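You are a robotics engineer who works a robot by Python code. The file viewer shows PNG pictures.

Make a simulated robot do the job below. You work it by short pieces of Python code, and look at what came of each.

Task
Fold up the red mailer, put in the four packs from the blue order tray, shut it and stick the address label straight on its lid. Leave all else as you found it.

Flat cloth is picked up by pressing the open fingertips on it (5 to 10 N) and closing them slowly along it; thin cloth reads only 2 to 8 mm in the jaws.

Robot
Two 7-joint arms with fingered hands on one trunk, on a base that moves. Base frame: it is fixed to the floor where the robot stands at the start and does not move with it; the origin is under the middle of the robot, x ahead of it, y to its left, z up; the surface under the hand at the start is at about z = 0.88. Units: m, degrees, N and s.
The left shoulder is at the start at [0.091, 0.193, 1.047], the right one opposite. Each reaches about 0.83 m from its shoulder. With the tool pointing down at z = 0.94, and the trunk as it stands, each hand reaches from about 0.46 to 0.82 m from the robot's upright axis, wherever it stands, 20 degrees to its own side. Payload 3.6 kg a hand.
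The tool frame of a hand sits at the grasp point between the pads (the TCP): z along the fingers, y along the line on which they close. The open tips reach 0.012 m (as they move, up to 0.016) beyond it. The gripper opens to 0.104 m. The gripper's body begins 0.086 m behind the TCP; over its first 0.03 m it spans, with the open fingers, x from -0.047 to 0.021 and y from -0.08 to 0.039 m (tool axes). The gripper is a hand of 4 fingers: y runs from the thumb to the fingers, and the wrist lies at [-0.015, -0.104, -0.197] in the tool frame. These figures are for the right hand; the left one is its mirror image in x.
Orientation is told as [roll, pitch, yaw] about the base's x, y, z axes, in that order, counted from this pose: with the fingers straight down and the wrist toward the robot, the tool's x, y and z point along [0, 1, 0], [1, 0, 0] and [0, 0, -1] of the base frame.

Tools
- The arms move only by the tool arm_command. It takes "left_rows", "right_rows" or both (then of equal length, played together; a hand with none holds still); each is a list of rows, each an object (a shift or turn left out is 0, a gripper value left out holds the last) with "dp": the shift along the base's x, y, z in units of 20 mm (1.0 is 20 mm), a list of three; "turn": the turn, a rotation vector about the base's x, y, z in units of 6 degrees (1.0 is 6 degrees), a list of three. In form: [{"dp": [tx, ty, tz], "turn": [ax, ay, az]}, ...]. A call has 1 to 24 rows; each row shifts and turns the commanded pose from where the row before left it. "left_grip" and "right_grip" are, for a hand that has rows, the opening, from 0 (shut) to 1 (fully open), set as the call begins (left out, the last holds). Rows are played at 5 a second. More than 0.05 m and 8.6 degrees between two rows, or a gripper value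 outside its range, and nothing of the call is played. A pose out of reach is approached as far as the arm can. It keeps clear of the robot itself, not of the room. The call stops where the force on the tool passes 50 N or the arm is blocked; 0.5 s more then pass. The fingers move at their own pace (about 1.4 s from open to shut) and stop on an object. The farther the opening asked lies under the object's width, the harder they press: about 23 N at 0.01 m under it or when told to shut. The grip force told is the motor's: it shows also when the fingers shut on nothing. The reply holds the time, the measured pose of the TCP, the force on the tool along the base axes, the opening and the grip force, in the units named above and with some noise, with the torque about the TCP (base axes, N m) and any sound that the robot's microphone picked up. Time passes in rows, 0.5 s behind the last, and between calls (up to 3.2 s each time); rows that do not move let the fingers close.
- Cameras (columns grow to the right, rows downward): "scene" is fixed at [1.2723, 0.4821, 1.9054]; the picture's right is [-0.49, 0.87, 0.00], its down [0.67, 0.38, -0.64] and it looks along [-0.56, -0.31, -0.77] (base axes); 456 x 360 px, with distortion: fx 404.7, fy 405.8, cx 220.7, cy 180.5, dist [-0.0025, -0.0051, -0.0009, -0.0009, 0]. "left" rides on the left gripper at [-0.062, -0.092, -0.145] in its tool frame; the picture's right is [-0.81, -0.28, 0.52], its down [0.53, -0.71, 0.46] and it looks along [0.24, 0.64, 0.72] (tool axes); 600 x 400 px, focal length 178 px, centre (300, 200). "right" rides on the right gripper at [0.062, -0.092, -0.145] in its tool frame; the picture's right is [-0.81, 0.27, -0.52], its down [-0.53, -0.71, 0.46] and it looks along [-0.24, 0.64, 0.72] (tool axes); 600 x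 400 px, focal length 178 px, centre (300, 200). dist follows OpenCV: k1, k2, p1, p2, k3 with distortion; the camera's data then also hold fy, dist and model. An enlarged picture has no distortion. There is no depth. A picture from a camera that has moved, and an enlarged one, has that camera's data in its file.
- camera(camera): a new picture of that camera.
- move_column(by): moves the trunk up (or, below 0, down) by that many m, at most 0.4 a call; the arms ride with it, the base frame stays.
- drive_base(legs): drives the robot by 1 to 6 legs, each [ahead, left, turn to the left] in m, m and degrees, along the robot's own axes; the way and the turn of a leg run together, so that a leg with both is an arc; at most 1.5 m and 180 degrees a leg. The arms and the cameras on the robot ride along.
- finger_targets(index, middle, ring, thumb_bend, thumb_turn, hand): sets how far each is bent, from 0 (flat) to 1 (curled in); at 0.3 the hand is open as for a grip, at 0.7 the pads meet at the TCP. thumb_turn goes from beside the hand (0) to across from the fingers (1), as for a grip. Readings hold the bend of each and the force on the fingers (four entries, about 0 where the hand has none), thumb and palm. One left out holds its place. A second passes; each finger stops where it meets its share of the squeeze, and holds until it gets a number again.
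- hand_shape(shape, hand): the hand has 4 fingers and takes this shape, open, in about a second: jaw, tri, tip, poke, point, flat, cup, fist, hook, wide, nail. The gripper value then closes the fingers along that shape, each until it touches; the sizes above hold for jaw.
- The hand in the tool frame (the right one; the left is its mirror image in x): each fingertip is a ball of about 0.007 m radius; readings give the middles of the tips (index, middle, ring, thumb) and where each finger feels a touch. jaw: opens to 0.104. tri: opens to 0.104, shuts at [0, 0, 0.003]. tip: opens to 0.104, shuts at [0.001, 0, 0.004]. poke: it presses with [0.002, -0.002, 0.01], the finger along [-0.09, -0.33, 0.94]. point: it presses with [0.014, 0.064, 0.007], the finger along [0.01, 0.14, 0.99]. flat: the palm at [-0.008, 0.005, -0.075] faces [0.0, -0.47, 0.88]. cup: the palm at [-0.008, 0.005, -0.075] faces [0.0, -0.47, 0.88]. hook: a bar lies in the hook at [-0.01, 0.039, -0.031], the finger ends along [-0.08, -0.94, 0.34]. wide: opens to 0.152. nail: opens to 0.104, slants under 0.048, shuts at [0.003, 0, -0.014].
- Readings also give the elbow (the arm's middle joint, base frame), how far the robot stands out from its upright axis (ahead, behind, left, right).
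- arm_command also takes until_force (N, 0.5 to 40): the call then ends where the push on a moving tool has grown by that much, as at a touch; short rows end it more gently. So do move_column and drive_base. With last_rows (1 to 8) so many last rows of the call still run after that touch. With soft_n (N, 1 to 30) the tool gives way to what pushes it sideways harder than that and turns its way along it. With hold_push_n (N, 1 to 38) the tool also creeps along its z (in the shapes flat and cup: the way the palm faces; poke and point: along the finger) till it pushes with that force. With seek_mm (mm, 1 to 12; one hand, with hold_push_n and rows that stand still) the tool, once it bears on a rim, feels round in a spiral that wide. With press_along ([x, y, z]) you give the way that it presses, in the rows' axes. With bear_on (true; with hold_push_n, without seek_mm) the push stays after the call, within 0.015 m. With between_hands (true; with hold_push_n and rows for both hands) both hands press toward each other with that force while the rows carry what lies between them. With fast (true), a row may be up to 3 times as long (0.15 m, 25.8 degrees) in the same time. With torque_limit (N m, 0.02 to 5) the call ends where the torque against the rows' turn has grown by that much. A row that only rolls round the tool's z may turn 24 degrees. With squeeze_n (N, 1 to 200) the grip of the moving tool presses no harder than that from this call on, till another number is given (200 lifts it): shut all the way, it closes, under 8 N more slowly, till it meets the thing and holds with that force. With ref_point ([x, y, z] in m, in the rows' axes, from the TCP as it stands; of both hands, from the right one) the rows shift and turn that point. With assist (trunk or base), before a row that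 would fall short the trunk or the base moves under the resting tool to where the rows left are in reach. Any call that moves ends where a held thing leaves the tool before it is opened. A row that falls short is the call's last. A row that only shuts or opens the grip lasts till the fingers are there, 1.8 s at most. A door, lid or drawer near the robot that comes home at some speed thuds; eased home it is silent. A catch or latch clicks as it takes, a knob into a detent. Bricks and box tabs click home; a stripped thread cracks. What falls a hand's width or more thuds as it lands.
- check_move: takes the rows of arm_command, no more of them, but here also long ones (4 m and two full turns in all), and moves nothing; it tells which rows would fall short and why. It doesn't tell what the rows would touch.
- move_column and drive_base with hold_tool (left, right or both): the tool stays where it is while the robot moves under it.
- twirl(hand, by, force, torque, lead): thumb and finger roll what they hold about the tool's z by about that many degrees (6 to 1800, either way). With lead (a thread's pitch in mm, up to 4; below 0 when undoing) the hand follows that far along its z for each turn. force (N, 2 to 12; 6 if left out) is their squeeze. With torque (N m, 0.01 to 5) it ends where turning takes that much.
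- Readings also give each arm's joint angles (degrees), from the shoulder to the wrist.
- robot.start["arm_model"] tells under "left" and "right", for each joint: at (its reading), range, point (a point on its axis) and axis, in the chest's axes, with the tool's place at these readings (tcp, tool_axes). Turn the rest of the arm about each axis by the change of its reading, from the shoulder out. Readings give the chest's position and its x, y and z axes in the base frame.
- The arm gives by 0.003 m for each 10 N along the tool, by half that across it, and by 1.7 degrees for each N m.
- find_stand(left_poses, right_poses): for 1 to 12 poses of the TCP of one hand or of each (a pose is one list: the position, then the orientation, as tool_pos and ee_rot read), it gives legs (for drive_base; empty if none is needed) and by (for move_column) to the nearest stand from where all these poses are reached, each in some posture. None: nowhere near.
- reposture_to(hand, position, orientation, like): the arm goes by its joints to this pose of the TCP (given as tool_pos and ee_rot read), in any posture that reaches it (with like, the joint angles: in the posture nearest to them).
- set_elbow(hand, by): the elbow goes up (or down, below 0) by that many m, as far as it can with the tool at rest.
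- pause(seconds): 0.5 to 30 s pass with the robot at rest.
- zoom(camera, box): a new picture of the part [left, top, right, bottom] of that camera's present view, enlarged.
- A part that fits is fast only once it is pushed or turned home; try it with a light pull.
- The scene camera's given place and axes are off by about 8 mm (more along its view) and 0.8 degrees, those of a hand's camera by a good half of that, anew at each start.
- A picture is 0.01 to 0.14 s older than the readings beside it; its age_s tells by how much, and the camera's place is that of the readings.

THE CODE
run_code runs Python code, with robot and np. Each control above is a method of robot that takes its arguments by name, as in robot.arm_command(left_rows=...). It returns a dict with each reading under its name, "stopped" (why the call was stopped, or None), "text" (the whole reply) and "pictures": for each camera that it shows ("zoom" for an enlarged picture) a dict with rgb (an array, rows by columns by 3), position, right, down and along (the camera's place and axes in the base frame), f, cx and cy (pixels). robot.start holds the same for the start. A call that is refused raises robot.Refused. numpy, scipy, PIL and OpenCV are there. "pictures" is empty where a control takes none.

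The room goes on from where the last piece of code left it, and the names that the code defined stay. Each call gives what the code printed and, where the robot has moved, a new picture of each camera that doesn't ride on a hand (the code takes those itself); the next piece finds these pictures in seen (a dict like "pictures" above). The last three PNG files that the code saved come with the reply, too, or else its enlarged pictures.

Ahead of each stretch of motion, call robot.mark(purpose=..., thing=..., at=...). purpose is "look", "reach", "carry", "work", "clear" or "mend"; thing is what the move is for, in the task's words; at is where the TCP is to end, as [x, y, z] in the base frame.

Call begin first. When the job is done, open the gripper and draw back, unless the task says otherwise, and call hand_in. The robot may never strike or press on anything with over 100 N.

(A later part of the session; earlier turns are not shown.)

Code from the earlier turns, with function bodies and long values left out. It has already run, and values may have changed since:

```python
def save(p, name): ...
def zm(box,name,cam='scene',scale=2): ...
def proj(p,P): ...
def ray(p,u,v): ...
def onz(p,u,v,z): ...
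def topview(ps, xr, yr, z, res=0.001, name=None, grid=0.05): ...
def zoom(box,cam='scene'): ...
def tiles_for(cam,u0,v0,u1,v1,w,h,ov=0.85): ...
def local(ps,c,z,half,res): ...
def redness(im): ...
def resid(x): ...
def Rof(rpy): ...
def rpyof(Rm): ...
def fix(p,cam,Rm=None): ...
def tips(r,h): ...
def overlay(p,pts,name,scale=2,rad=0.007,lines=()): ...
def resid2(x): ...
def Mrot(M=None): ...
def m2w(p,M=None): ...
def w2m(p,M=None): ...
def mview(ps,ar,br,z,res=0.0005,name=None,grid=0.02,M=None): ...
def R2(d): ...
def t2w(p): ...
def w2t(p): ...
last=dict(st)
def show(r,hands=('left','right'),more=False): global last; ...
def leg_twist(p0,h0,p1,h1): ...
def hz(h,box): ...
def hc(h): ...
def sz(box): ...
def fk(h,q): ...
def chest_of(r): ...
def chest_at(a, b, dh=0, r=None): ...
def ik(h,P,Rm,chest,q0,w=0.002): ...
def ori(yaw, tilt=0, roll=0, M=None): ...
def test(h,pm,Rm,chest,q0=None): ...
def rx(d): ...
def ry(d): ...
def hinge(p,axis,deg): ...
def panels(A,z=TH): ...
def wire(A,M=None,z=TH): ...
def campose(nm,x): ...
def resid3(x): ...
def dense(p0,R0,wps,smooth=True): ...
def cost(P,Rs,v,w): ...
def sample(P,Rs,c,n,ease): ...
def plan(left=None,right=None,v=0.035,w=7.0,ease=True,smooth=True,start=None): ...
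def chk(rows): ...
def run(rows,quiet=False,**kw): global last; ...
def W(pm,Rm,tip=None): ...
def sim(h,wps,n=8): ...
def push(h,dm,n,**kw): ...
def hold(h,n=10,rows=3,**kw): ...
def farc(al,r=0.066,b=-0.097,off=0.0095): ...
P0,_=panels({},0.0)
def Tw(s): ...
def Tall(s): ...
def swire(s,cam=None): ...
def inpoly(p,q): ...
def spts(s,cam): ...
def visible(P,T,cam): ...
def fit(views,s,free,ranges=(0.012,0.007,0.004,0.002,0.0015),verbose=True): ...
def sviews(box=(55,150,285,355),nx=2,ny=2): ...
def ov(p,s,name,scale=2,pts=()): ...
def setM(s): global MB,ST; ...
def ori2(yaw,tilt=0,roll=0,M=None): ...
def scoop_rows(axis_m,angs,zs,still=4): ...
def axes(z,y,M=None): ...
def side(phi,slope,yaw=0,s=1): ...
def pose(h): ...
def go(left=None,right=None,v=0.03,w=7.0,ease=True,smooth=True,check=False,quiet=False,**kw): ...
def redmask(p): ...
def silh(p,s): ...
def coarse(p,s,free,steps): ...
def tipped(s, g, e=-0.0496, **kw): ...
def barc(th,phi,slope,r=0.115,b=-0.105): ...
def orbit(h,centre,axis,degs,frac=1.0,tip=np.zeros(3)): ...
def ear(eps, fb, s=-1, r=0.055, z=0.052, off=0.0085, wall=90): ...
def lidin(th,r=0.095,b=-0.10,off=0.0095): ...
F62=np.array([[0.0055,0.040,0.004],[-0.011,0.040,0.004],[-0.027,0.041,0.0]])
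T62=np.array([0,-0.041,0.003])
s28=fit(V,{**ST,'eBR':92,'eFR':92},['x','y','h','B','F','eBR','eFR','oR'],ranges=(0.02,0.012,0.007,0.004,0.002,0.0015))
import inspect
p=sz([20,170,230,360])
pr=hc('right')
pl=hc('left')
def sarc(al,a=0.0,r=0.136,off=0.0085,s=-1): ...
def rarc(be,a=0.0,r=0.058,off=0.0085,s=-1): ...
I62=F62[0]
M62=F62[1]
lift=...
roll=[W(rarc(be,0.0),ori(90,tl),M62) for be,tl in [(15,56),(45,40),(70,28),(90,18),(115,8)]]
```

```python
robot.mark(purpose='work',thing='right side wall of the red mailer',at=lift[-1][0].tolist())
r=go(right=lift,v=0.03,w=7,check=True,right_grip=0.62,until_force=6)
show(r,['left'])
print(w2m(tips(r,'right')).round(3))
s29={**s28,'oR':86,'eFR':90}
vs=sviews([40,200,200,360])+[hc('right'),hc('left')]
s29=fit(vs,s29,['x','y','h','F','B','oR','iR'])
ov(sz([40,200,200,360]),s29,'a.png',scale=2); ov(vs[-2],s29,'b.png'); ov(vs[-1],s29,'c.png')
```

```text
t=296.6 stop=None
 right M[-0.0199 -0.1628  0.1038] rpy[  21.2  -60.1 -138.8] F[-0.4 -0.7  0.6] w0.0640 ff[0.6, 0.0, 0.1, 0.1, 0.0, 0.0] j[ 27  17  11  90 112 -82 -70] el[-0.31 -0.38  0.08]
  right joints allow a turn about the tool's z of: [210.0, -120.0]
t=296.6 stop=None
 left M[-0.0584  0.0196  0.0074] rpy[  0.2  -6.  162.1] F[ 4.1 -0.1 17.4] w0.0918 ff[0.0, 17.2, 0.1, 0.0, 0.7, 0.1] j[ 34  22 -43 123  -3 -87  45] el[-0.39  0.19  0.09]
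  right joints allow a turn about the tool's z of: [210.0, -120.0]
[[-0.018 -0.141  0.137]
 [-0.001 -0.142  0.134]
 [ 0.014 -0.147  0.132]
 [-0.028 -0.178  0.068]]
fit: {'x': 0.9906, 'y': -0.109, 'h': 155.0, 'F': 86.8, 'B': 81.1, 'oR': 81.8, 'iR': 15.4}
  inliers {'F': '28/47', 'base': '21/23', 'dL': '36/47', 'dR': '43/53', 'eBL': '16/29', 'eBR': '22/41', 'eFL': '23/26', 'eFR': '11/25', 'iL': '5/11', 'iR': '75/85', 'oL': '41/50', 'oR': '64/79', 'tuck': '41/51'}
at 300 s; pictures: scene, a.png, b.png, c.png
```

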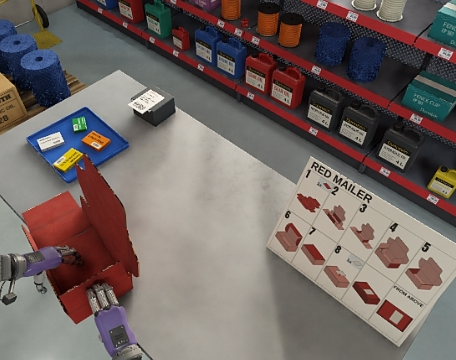

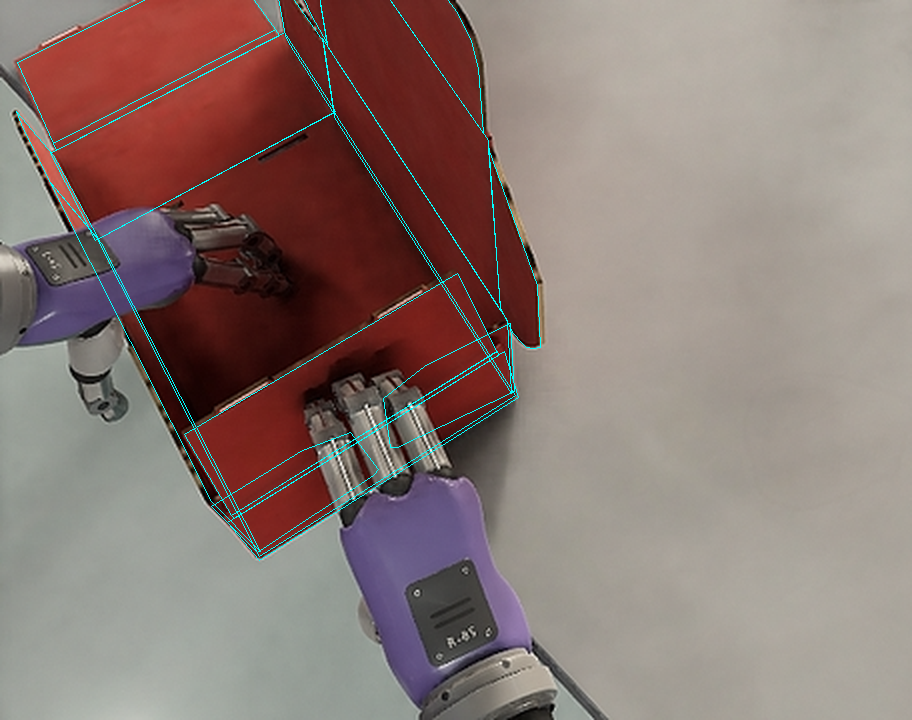

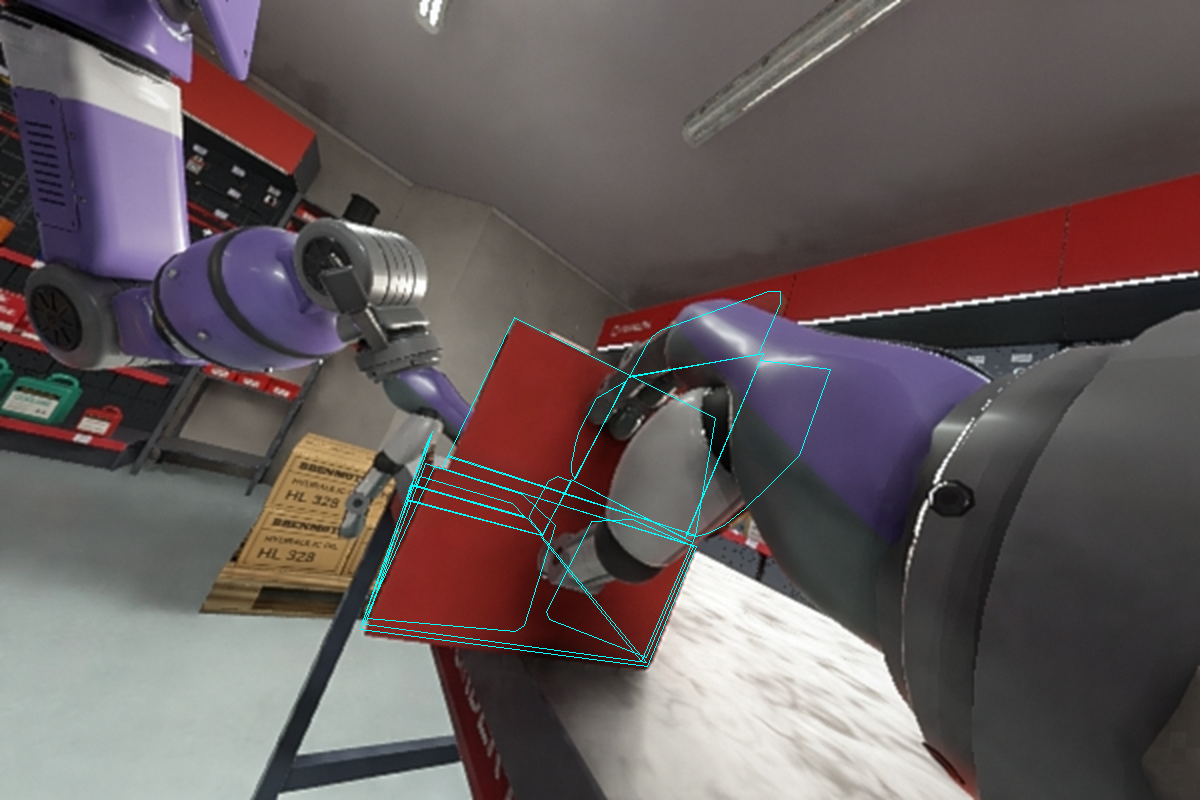

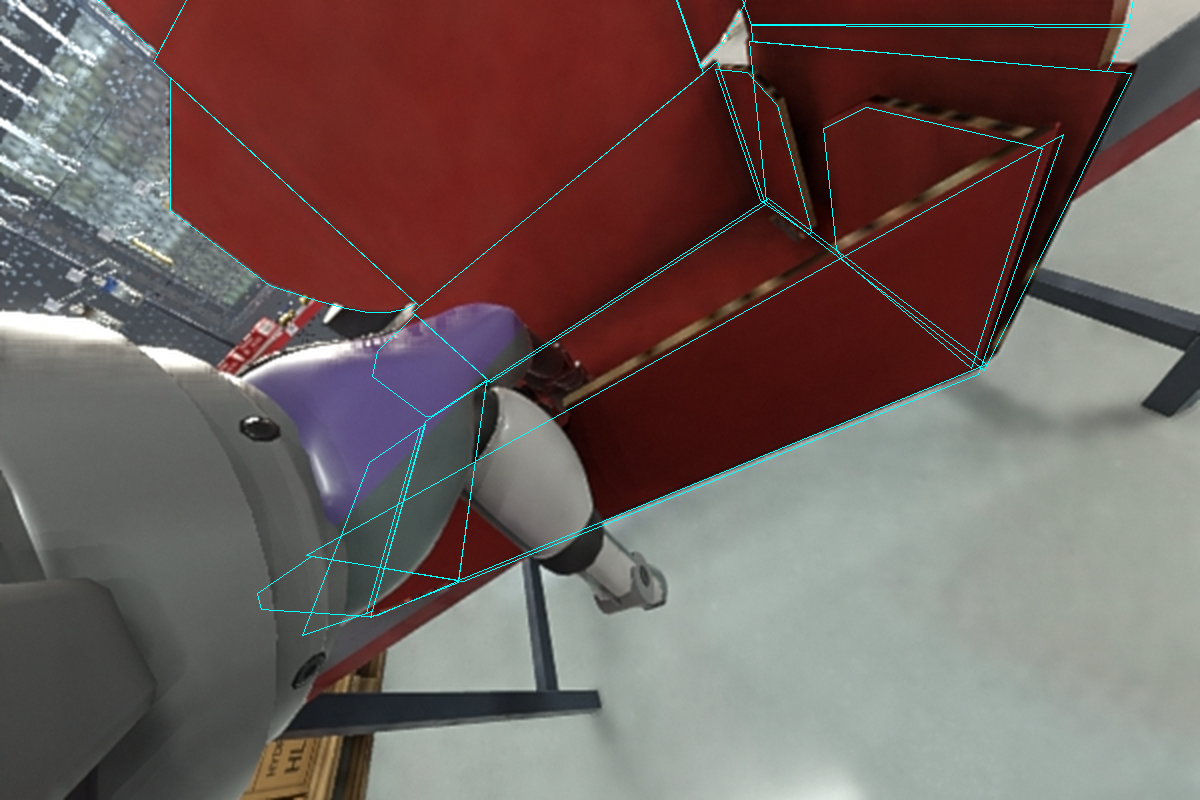

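```python
roll=[W(rarc(be,0.0),ori(90,tl),M62) for be,tl in [(15,56),(45,40),(70,28),(90,18)]]+[W([0,-0.060,0.064],ori(90,8),M62)]
robot.mark(purpose='work',thing='right inner side wall of the red mailer',at=roll[-1][0].tolist())
r=go(right=roll,v=0.03,w=7,check=True,until_force=7)
show(r,['left'])
print(w2m(tips(r,'right')).round(3))
s30={**s29,'oR':86,'sR':55,'iR':62}
vs=sviews([40,200,200,360])+[hc('right'),hc('left')]
s30=fit(vs,s30,['x','y','h','F','B','oR','sR','iR'])
ov(sz([40,200,200,360]),s30,'a.png',scale=2); ov(vs[-2],s30,'b.png'); ov(vs[-1],s30,'c.png')
```

```text
t=305.1 stop=None
 right M[-0.0088 -0.1003  0.0627] rpy[  -0.4   -7.6 -115.1] F[-0.5  0.6  1.9] w0.0645 ff[0.0, 1.8, 0.1, 0.1, 0.0, 0.0] j[ 49  24 -22 102  69 -87 -43] el[-0.21 -0.39  0.13]
  right joints allow a turn about the tool's z of: [120.0, -150.0]
t=305.1 stop=None
 left M[-0.0585  0.0197  0.0075] rpy[  0.2  -6.  162.1] F[ 4.2 -0.3 18.2] w0.0918 ff[0.0, 17.6, 0.0, 0.1, 0.5, 0.0] j[ 34  22 -43 123  -3 -87  45] el[-0.39  0.19  0.09]
  right joints allow a turn about the tool's z of: [120.0, -150.0]
[[-0.014 -0.061  0.065]
 [ 0.002 -0.061  0.064]
 [ 0.018 -0.062  0.068]
 [-0.009 -0.139  0.054]]
fit: {'x': 0.9901, 'y': -0.1098, 'h': 154.8, 'F': 87.1, 'B': 83.6, 'oR': 88.6, 'sR': 64.9, 'iR': 51.0}
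  inliers {'F': '32/71', 'base': '17/24', 'dL': '60/80', 'dR': '57/69', 'eBL': '17/31', 'eBR': '3/4', 'eFL': '18/26', 'eFR': '2/2', 'iL': '10/34', 'iR': '82/95', 'oL': '20/21', 'oR': '50/58', 'tuck': '62/64'}
at 309 s; pictures: scene, a.png, b.png, c.png
```

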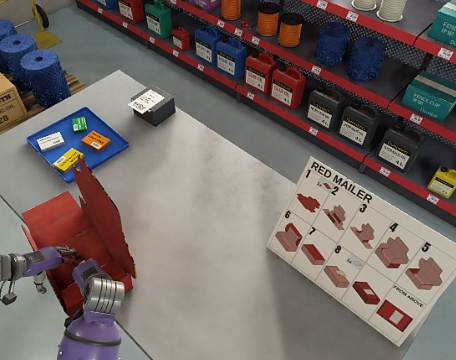

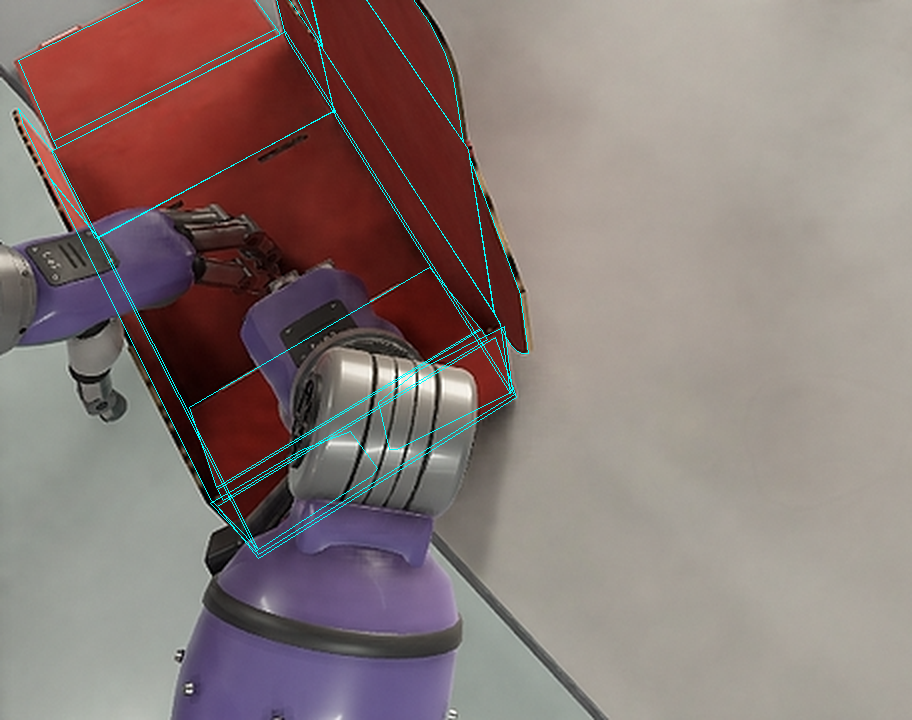

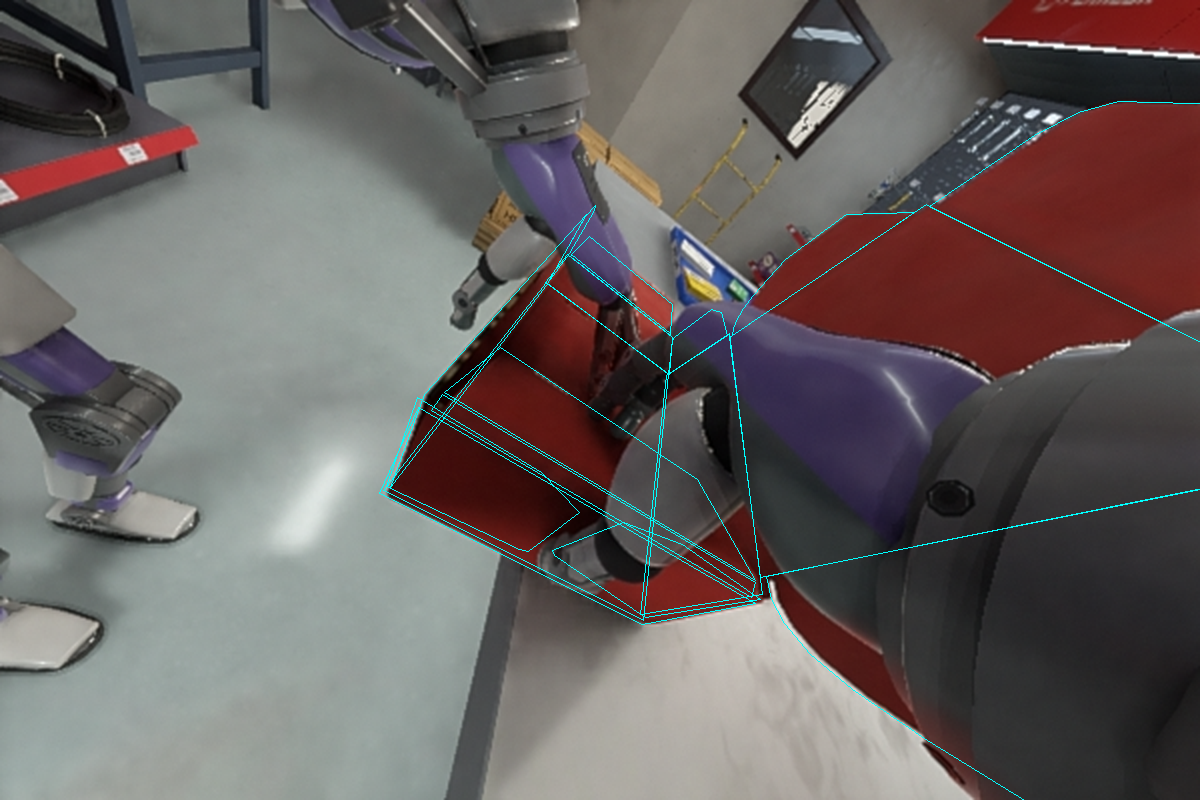

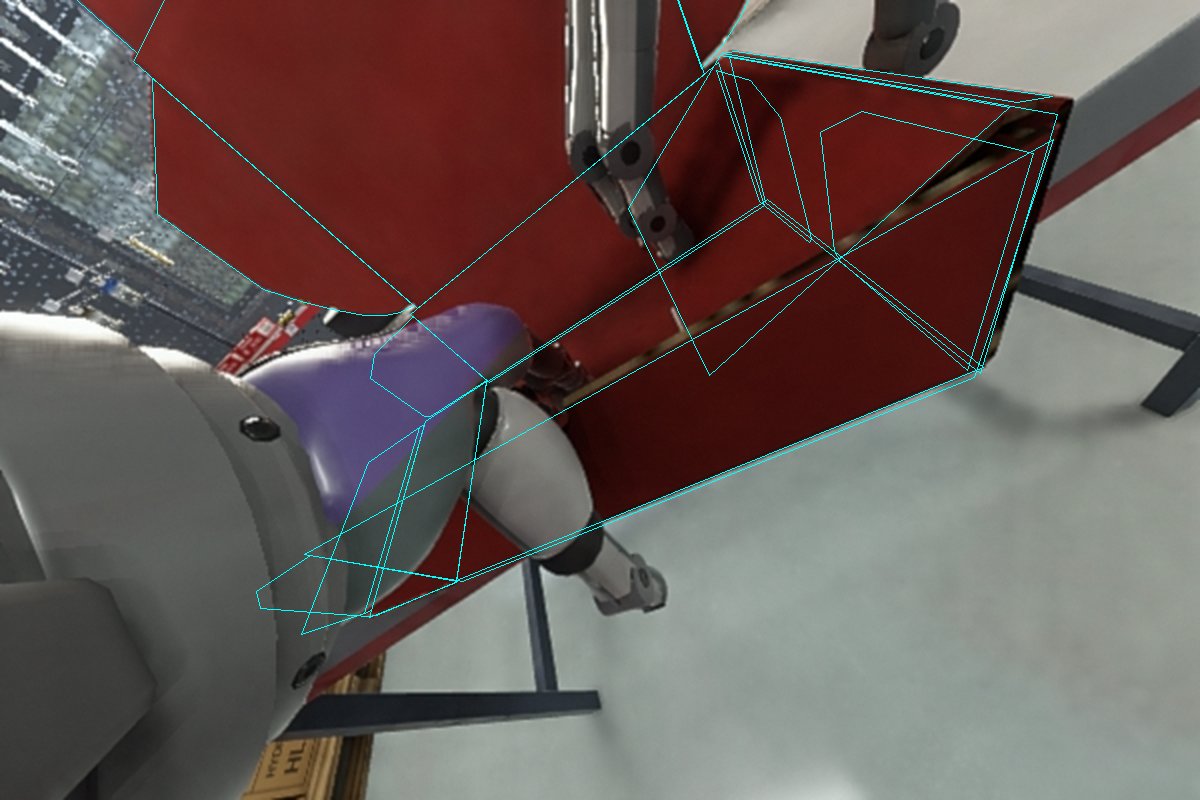

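```python
setM(s30)
robot.mark(purpose='work',thing='right inner side wall tabs',at=m2w([-0.01,-0.123,0.028]).tolist())
r=go(right=[W([0.001,-0.069,0.045],ori(90,8),M62)],v=0.012,ease=False,until_force=7)
print(w2m(tips(r,'right')).round(3))
if not r['stopped']:
    rows=plan(right=[W([-0.010,-0.1228,0.028],ori(90,8))],v=0.012,ease=False)
    print(len(rows['right_rows']))
    rows['right_rows']+= [{}]*5
    r=run(rows,right_grip=0.0,squeeze_n=20)
    print(w2m(tips(r,'right')).round(3), r['right_grasp_force'])
    print(r['text'])
s31={**s30,'oR':90,'sR':90,'iR':88}
vs=sviews([40,200,200,360])+[hc('right'),hc('left')]
s31=fit(vs,s31,['x','y','h','F','B'])
ov(sz([40,200,200,360]),s31,'a.png',scale=2); ov(vs[-2],s31,'b.png'); ov(vs[-1],s31,'c.png')
```

```text
t=310.3 stop=None
 right M[-0.0095 -0.109   0.0432] rpy[-1.000e-01 -8.000e+00 -1.151e+02] F[0.2 0.9 0.7] w0.0640 ff[0.5, 1.5, 0.1, 0.1, 0.0, 0.0] j[ 46  25 -22 101  69 -85 -46] el[-0.22 -0.39  0.12]
  right joints allow a turn about the tool's z of: [120.0, -150.0]
[[-0.015 -0.069  0.045]
 [ 0.001 -0.07   0.044]
 [ 0.017 -0.071  0.048]
 [-0.01  -0.148  0.034]]
2
t=312.4 stop=None
 right M[-0.0095 -0.122   0.0292] rpy[-1.000e-01 -7.900e+00 -1.151e+02] F[-0.4  0.8  1.8] w0.0556 ff[0.0, 0.6, 0.9, 0.0, 0.0, 0.0] j[ 44  26 -21 100  70 -83 -49] el[-0.23 -0.4   0.12]
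  right joints allow a turn about the tool's z of: [130.0, -150.0]
[[-0.016 -0.074  0.032]
 [ 0.001 -0.082  0.03 ]
 [ 0.019 -0.084  0.035]
 [-0.01  -0.146  0.023]] 0.0
time_s: 312.4
left_tool_pos: [1.0353, -0.1515, 0.8882]
left_ee_rot: [0.2, -6.1, 162.2]
left_force: [-3.6, 0.7, 17.7]
left_mean force: [-2.89, 1.02, 17.83]
left_still pressing with: 18
left_torque: [0.18, 1.14, -0.03]
left_gripper_width: 0.0919
left_grasp_force: 0.1
left_shape: jaw
left_bend: [0.3, 0.3, 0.3, 0.38, 0.97]
left_finger forces: [0.0, 17.7, 0.0, 0.0, 0.5, 0.0]
left_fingertips: [[-0.0063, 0.0595, 0.0032], [0.0106, 0.0591, 0.0041], [0.0278, 0.0596, -0.0002], [-0.0001, -0.0556, 0.0013]]
left_touch: [-, [0.0087, 0.0623, 0.0113], -, [-0.0042, -0.0202, -0.0775]]
left_joint angles: [34.4, 22.1, -42.7, 123.4, -3.1, -86.9, 44.6]
left_elbow: [1.26, -0.4489, 0.9672]
right_tool_pos: [1.0507, -0.0035, 0.9098]
right_ee_rot: [-0.1, -7.9, -115.1]
right_force: [0.0, -0.9, 1.8]
right_mean force: [-0.5, -0.76, 1.52]
right_torque: [-0.04, 0.02, 0.01]
right_gripper_width: 0.0556
right_grasp_force: 0.0
right_shape: jaw
right_bend: [0.39, 0.45, 0.46, 0.51, 1.0]
right_finger forces: [0.0, 0.6, 0.9, 0.0, 0.0, 0.0]
right_fingertips: [[0.006, 0.0481, 0.004], [-0.0109, 0.0399, 0.0043], [-0.0282, 0.0381, -0.0005], [0.0004, -0.0245, 0.0032]]
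right_touch: [-, [-0.0102, 0.0346, 0.0062], [-0.028, 0.0325, 0.003], -]
right_joint angles: [44.4, 26.3, -21.2, 99.8, 69.9, -83.4, -49.1]
right_elbow: [1.366, 0.1545, 1.0029]
right joints allow a turn about the tool's z of: [130.0, -150.0]
trunk travel left (down, up): [-0.475, 0.061]
robot x, y, heading: [1.4686, -0.2064, 165.6]
stands out: [0.507, 0.26, 0.364, 0.394]
chest position: [1.4438, -0.1973, 1.2572]
chest axes: [[-0.9115, 0.2371, -0.336], [-0.2517, -0.9678, 0.0001], [-0.3252, 0.0847, 0.9418]]
fit: {'x': 0.9907, 'y': -0.1094, 'h': 154.9, 'F': 88.0, 'B': 85.1}
  inliers {'F': '41/71', 'base': '15/28', 'dL': '67/90', 'dR': '17/18', 'eBL': '29/46', 'eBR': '6/8', 'eFL': '13/15', 'eFR': '11/15', 'iL': '30/44', 'iR': '2/5', 'oL': '15/23', 'oR': '50/73', 'tuck': '55/56'}
at 316 s; pictures: scene, a.png, b.png, c.png
```

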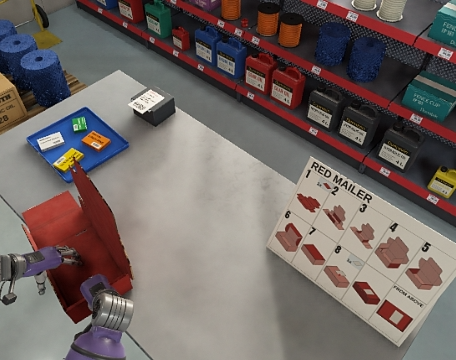

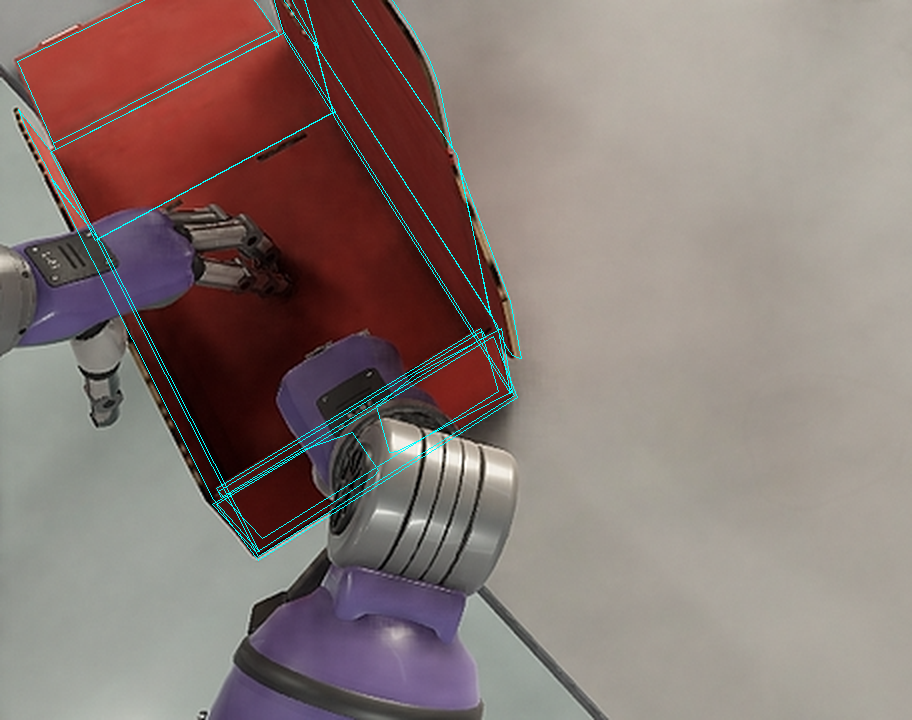

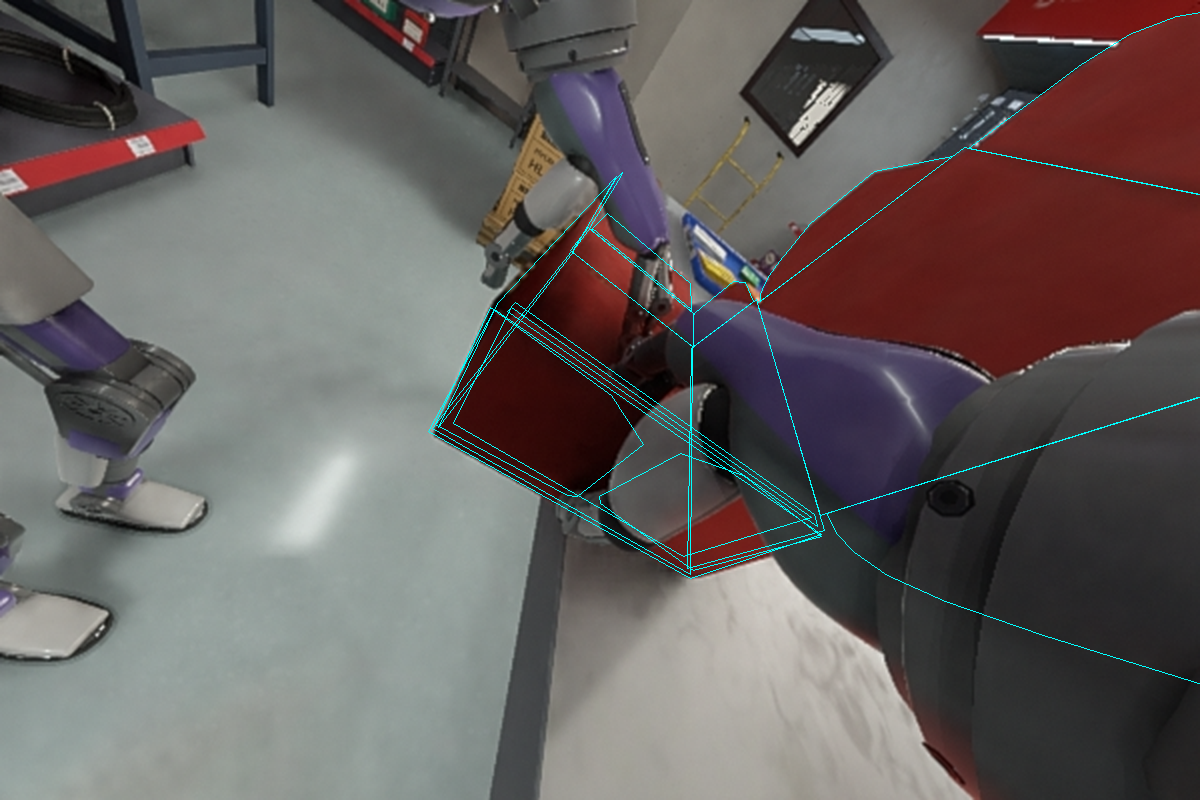

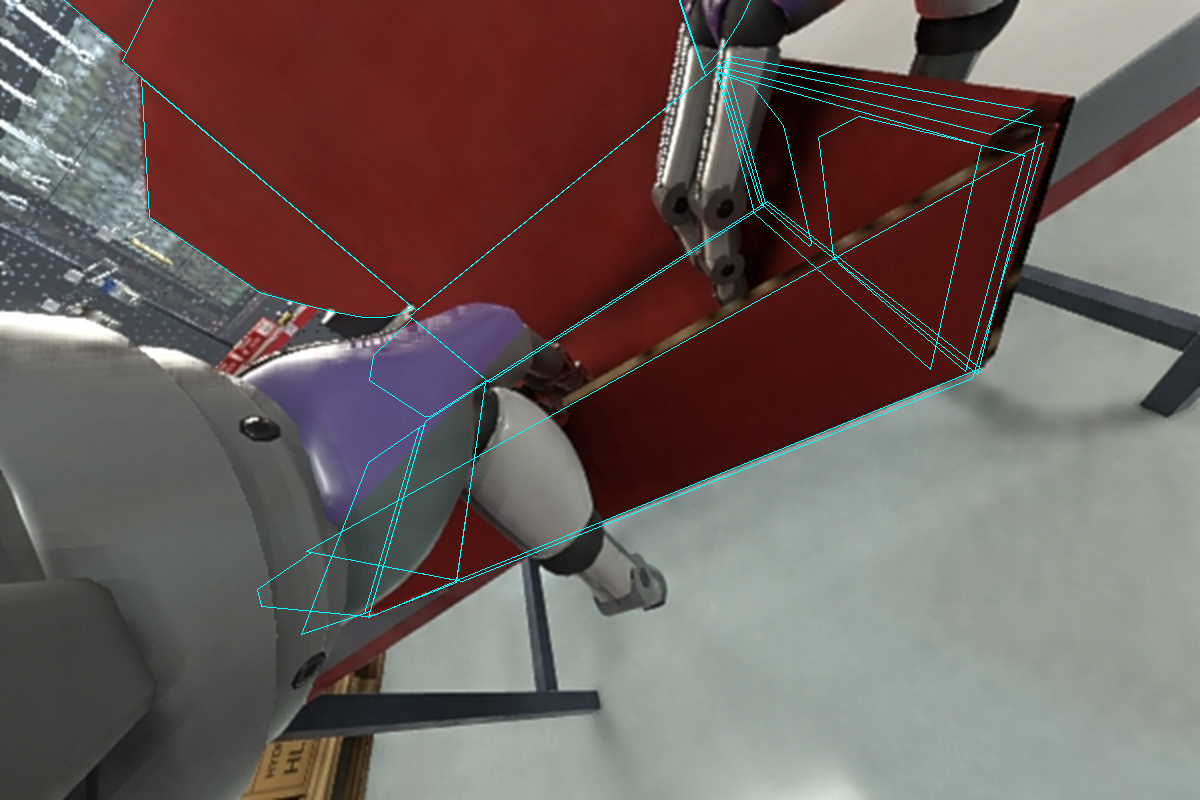

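```python
r=robot.camera(camera='right')
print(r['text'])
```

```text
taken
at 316 s; pictures: none, as the robot has not moved
```

```python
r=robot.pause(seconds=0.5); show(r,['right'])
print(w2m(tips(r,'right')).round(3), r['right_grasp_force'], r['right_bend'], r['right_touch'])
vs=sviews([40,200,200,360])+[hc('right'),hc('left')]
s31=fit(vs,{**s31,'oR':86,'sR':80,'iR':75},['x','y','h','F','B','oR','sR','iR'])
ov(hz('left',[330,0,570,200]),s31,'a.png',scale=2); ov(vs[-2],s31,'b.png')
```

```text
t=316.1 stop=None
 right M[-0.0106 -0.1251  0.0271] rpy[   0.    -7.6 -115.1] F[-1.7 -8.2 -0.7] w0.0299 ff[3.2, 3.1, 1.0, 0.0, 16.2, 0.1] j[ 44  27 -21 100  70 -84 -49] el[-0.23 -0.4   0.12]
[[-0.017 -0.094  0.027]
 [ 0.    -0.094  0.028]
 [ 0.017 -0.096  0.031]
 [-0.011 -0.131  0.026]] 19.9 [0.53, 0.53, 0.53, 0.66, 1.0] [[0.0063, 0.0252, 0.0053], [-0.0109, 0.0244, 0.0037], [-0.0274, 0.0241, 0.0003], [0.0012, -0.0017, 0.002]]
fit: {'x': 0.9897, 'y': -0.1107, 'h': 154.5, 'F': 87.4, 'B': 85.9, 'oR': 89.5, 'sR': 160.6, 'iR': -1.9}
  inliers {'F': '32/52', 'base': '14/28', 'dL': '60/86', 'dR': '15/15', 'eBL': '28/41', 'eBR': '6/9', 'eFL': '14/15', 'eFR': '14/16', 'iL': '26/42', 'iR': '2/3', 'oL': '20/22', 'oR': '44/75', 'tuck': '50/52'}
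at 316 s; pictures: scene, a.png, b.png
```

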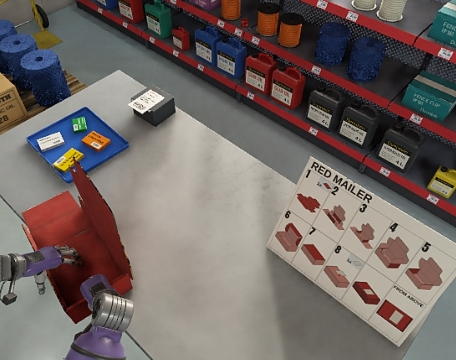

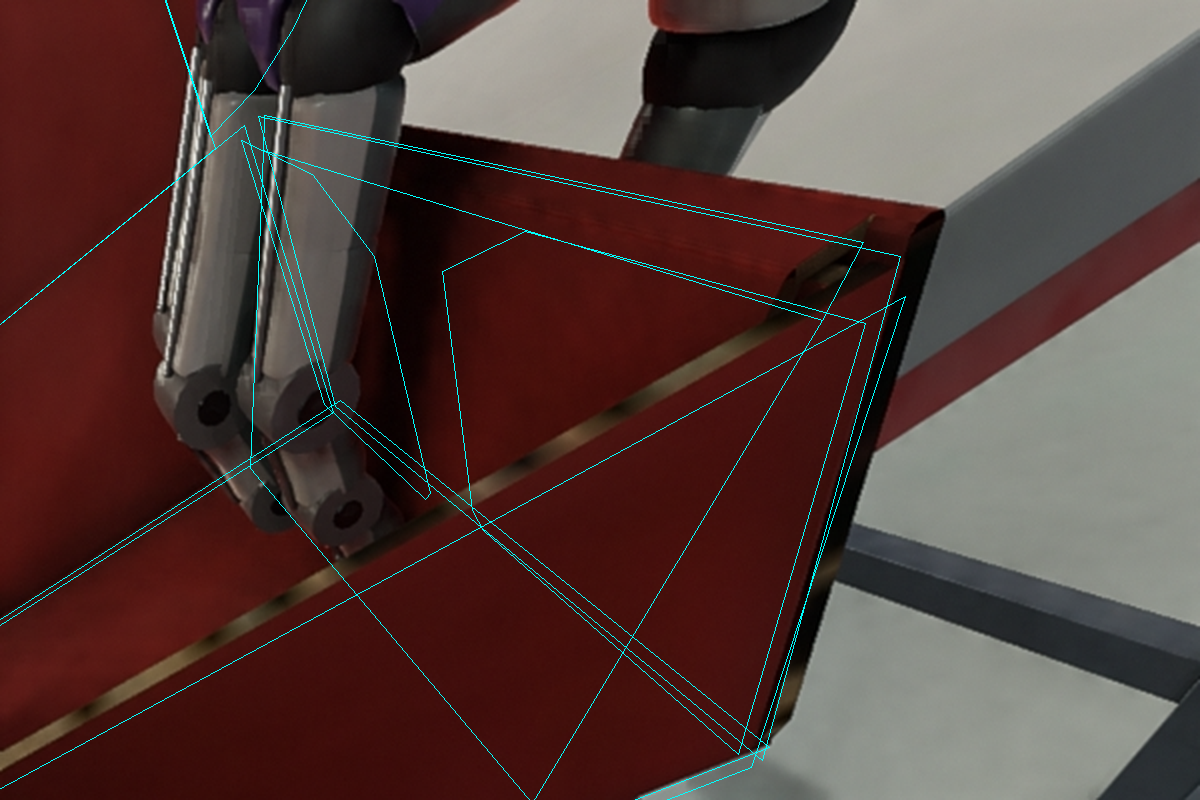

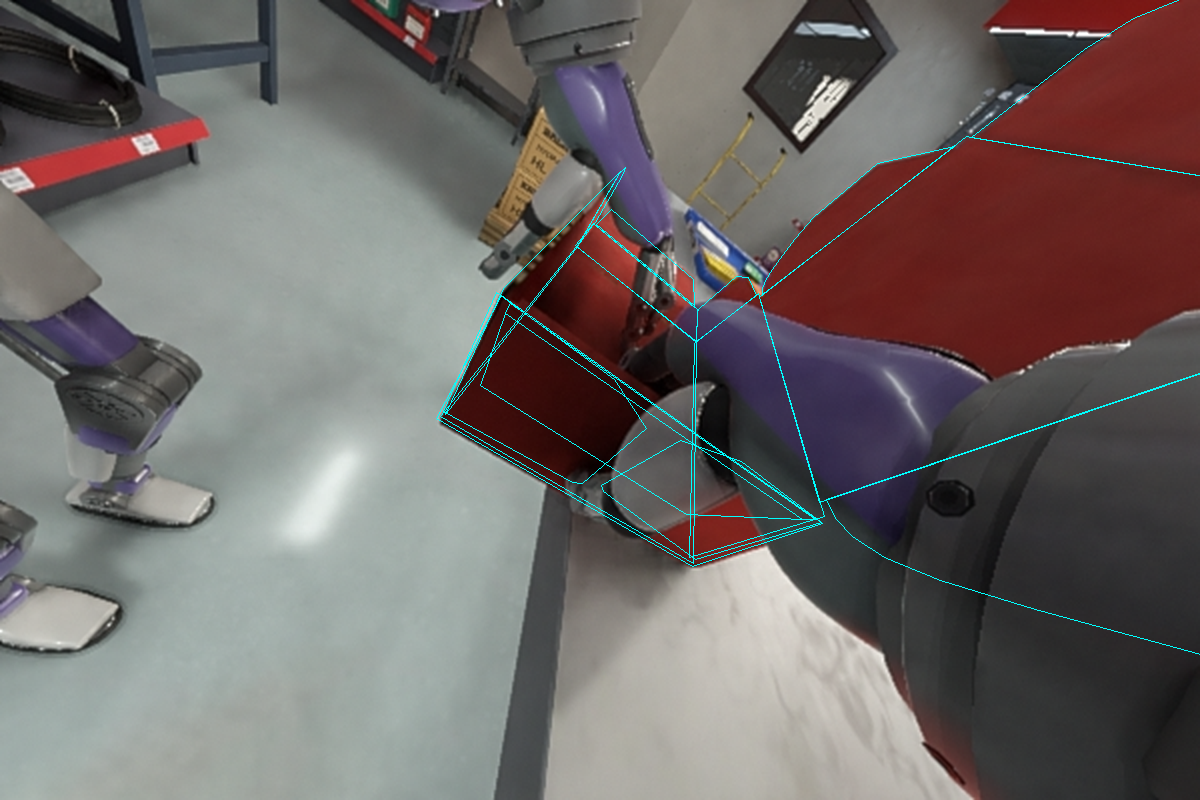

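```python
d=(Mrot()@np.array([0,-0.0015,0]))/0.02
r=robot.arm_command(right_rows=[{'dp':d.tolist()}]*2+[{}]*6,right_grip=0.0); show(r,['right','left'])
print(w2m(tips(r,'right')).round(3), r['right_grasp_force'], r['right_bend'], r['right_touch'])
ov(hz('left',[330,0,570,200]),s31,'a.png',scale=2)
```

```text
t=318.1 stop=None
 right M[-0.0117 -0.1267  0.0267] rpy[   0.    -7.7 -115.1] F[ 0.1 -3.7 -0.1] w0.0282 ff[4.1, 4.4, 1.7, 0.0, 14.1, 0.0] j[ 44  27 -21 100  70 -84 -49] el[-0.23 -0.4   0.12]
 left M[-0.0595  0.0188  0.0071] rpy[  0.4  -6.2 162.6] F[ 1.8  2.  18.4] w0.0959 ff[0.0, 18.0, 0.1, 0.0, 0.1, 0.0] j[ 34  22 -43 124  -3 -87  45] el[-0.39  0.19  0.09]
  right joints allow a turn about the tool's z of: [130.0, -150.0]
[[-0.018 -0.096  0.026]
 [-0.001 -0.096  0.028]
 [ 0.016 -0.098  0.031]
 [-0.011 -0.131  0.026]] 20.1 [0.52, 0.52, 0.53, 0.69, 1.0] [[0.0066, 0.0244, 0.0049], [-0.0108, 0.0253, 0.0038], [-0.0285, 0.025, 0.0014], [-0.0004, -0.0001, 0.0019]]
at 318 s; pictures: scene, a.png
```

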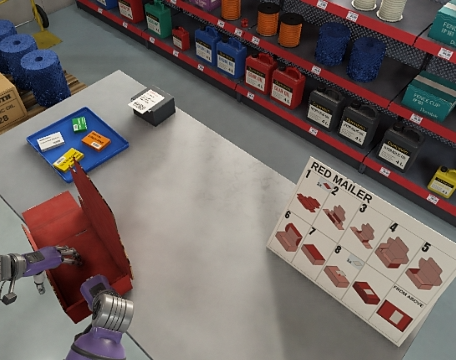

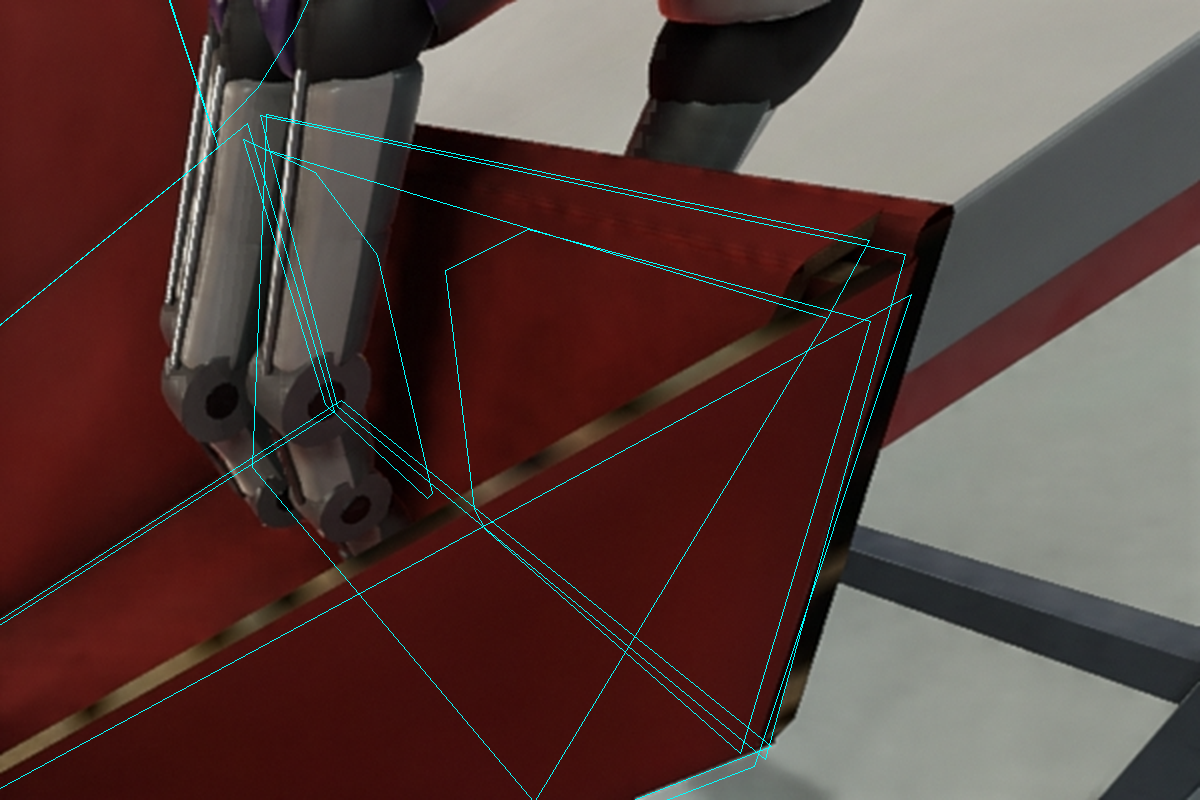

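```python
d=(Mrot()@np.array([0,-0.00135,0]))/0.02
r=robot.arm_command(right_rows=[{'dp':d.tolist()}]*3+[{}]*5,right_grip=0.0,squeeze_n=200); show(r,['right','left'])
print(w2m(tips(r,'right')).round(3), r['right_grasp_force'], r['right_bend'], r['right_touch'])
ov(hz('left',[330,0,570,200]),s31,'a.png',scale=2)
```

```text
t=322.2 stop=None
 right M[-0.0107 -0.1297  0.0276] rpy[   0.    -7.8 -115. ] F[-0.2 -2.8 -0.2] w0.0181 ff[5.9, 6.3, 2.3, 0.1, 17.6, 0.1] j[ 44  27 -20 100  71 -84 -50] el[-0.23 -0.41  0.12]
 left M[-0.0595  0.0187  0.007 ] rpy[  0.4  -6.1 162.6] F[ 1.9  2.5 18.6] w0.0958 ff[0.0, 18.0, 0.0, 0.0, 0.3, 0.1] j[ 34  22 -43 124  -3 -87  45] el[-0.39  0.19  0.09]
  right joints allow a turn about the tool's z of: [130.0, -150.0]
[[-0.017 -0.103  0.027]
 [-0.001 -0.103  0.028]
 [ 0.017 -0.104  0.031]
 [-0.011 -0.131  0.026]] 23.0 [0.56, 0.56, 0.56, 0.74, 1.0] [[0.006, 0.0208, 0.0041], [-0.0113, 0.021, 0.0041], [-0.0271, 0.0207, 0.0003], [0.0002, 0.0027, 0.0029]]
at 323 s; pictures: scene, a.png
```

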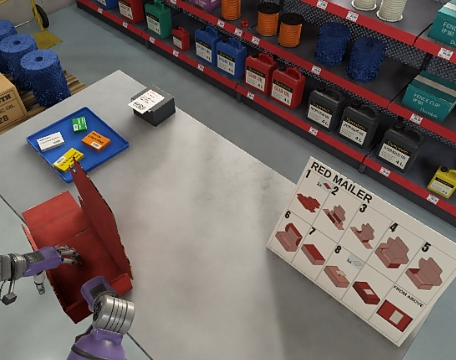

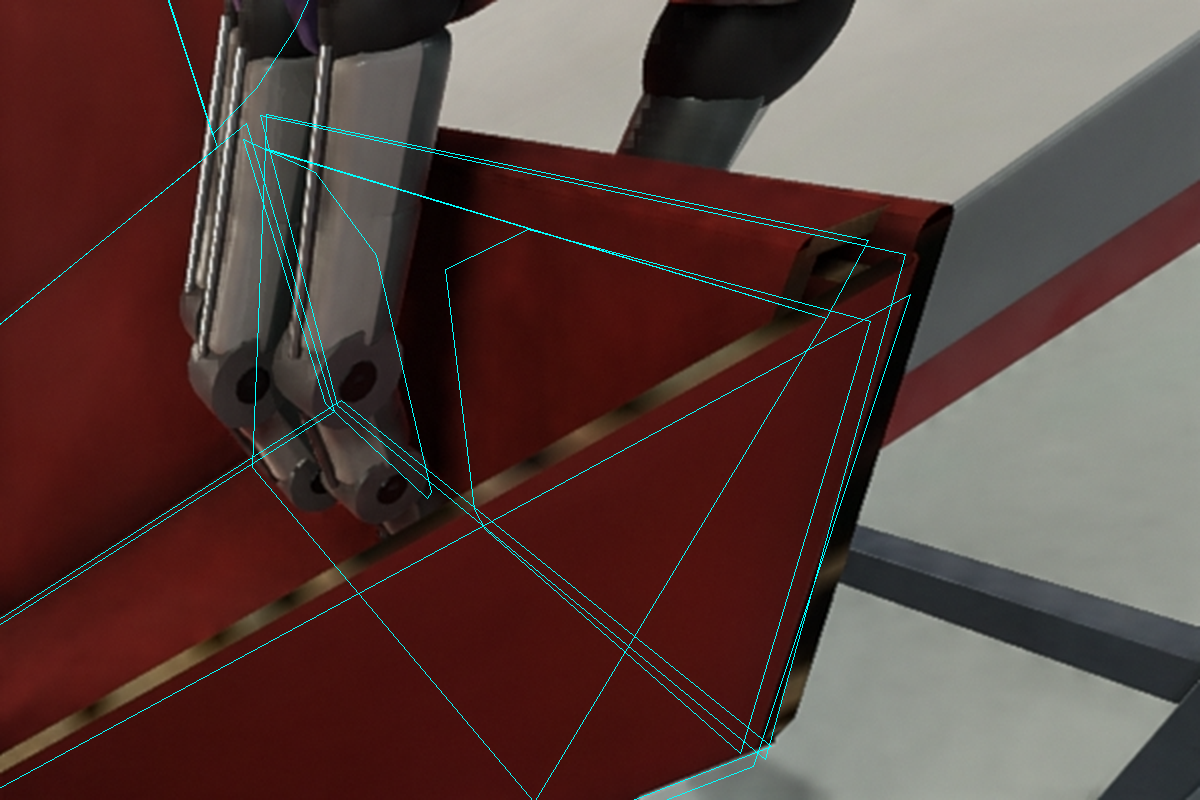

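```python
d=(Mrot()@np.array([0,-0.00125,0]))/0.02
r=robot.arm_command(right_rows=[{'dp':d.tolist()}]*2+[{}]*6,right_grip=0.0); show(r,['right','left'])
print(w2m(tips(r,'right')).round(3), r['right_grasp_force'], r['right_bend'], r['right_touch'])
ov(hz('left',[330,0,570,200]),s31,'a.png',scale=2)
```

```text
t=326.5 stop=None
 right M[-0.011  -0.1342  0.0268] rpy[ 1.00e-01 -7.80e+00 -1.15e+02] F[-1.2 -6.3  0. ] w0.0138 ff[4.6, 5.0, 1.8, 0.0, 17.6, 0.1] j[ 44  28 -20 100  71 -84 -50] el[-0.23 -0.41  0.12]
 left M[-0.0599  0.0185  0.0069] rpy[  0.4  -6.1 162.6] F[ 1.3  1.7 18.1] w0.0957 ff[0.1, 18.1, 0.0, 0.0, 0.1, 0.0] j[ 34  22 -43 124  -3 -87  45] el[-0.39  0.19  0.09]
  right joints allow a turn about the tool's z of: [130.0, -150.0]
[[-0.016 -0.112  0.026]
 [ 0.    -0.112  0.027]
 [ 0.016 -0.111  0.03 ]
 [-0.011 -0.133  0.025]] 23.2 [0.59, 0.59, 0.59, 0.7, 1.0] [[0.0048, 0.017, 0.0032], [-0.0105, 0.0165, 0.0024], [-0.0274, 0.0178, -0.0022], [-0.0001, 0.0061, 0.001]]
at 327 s; pictures: scene, a.png
```

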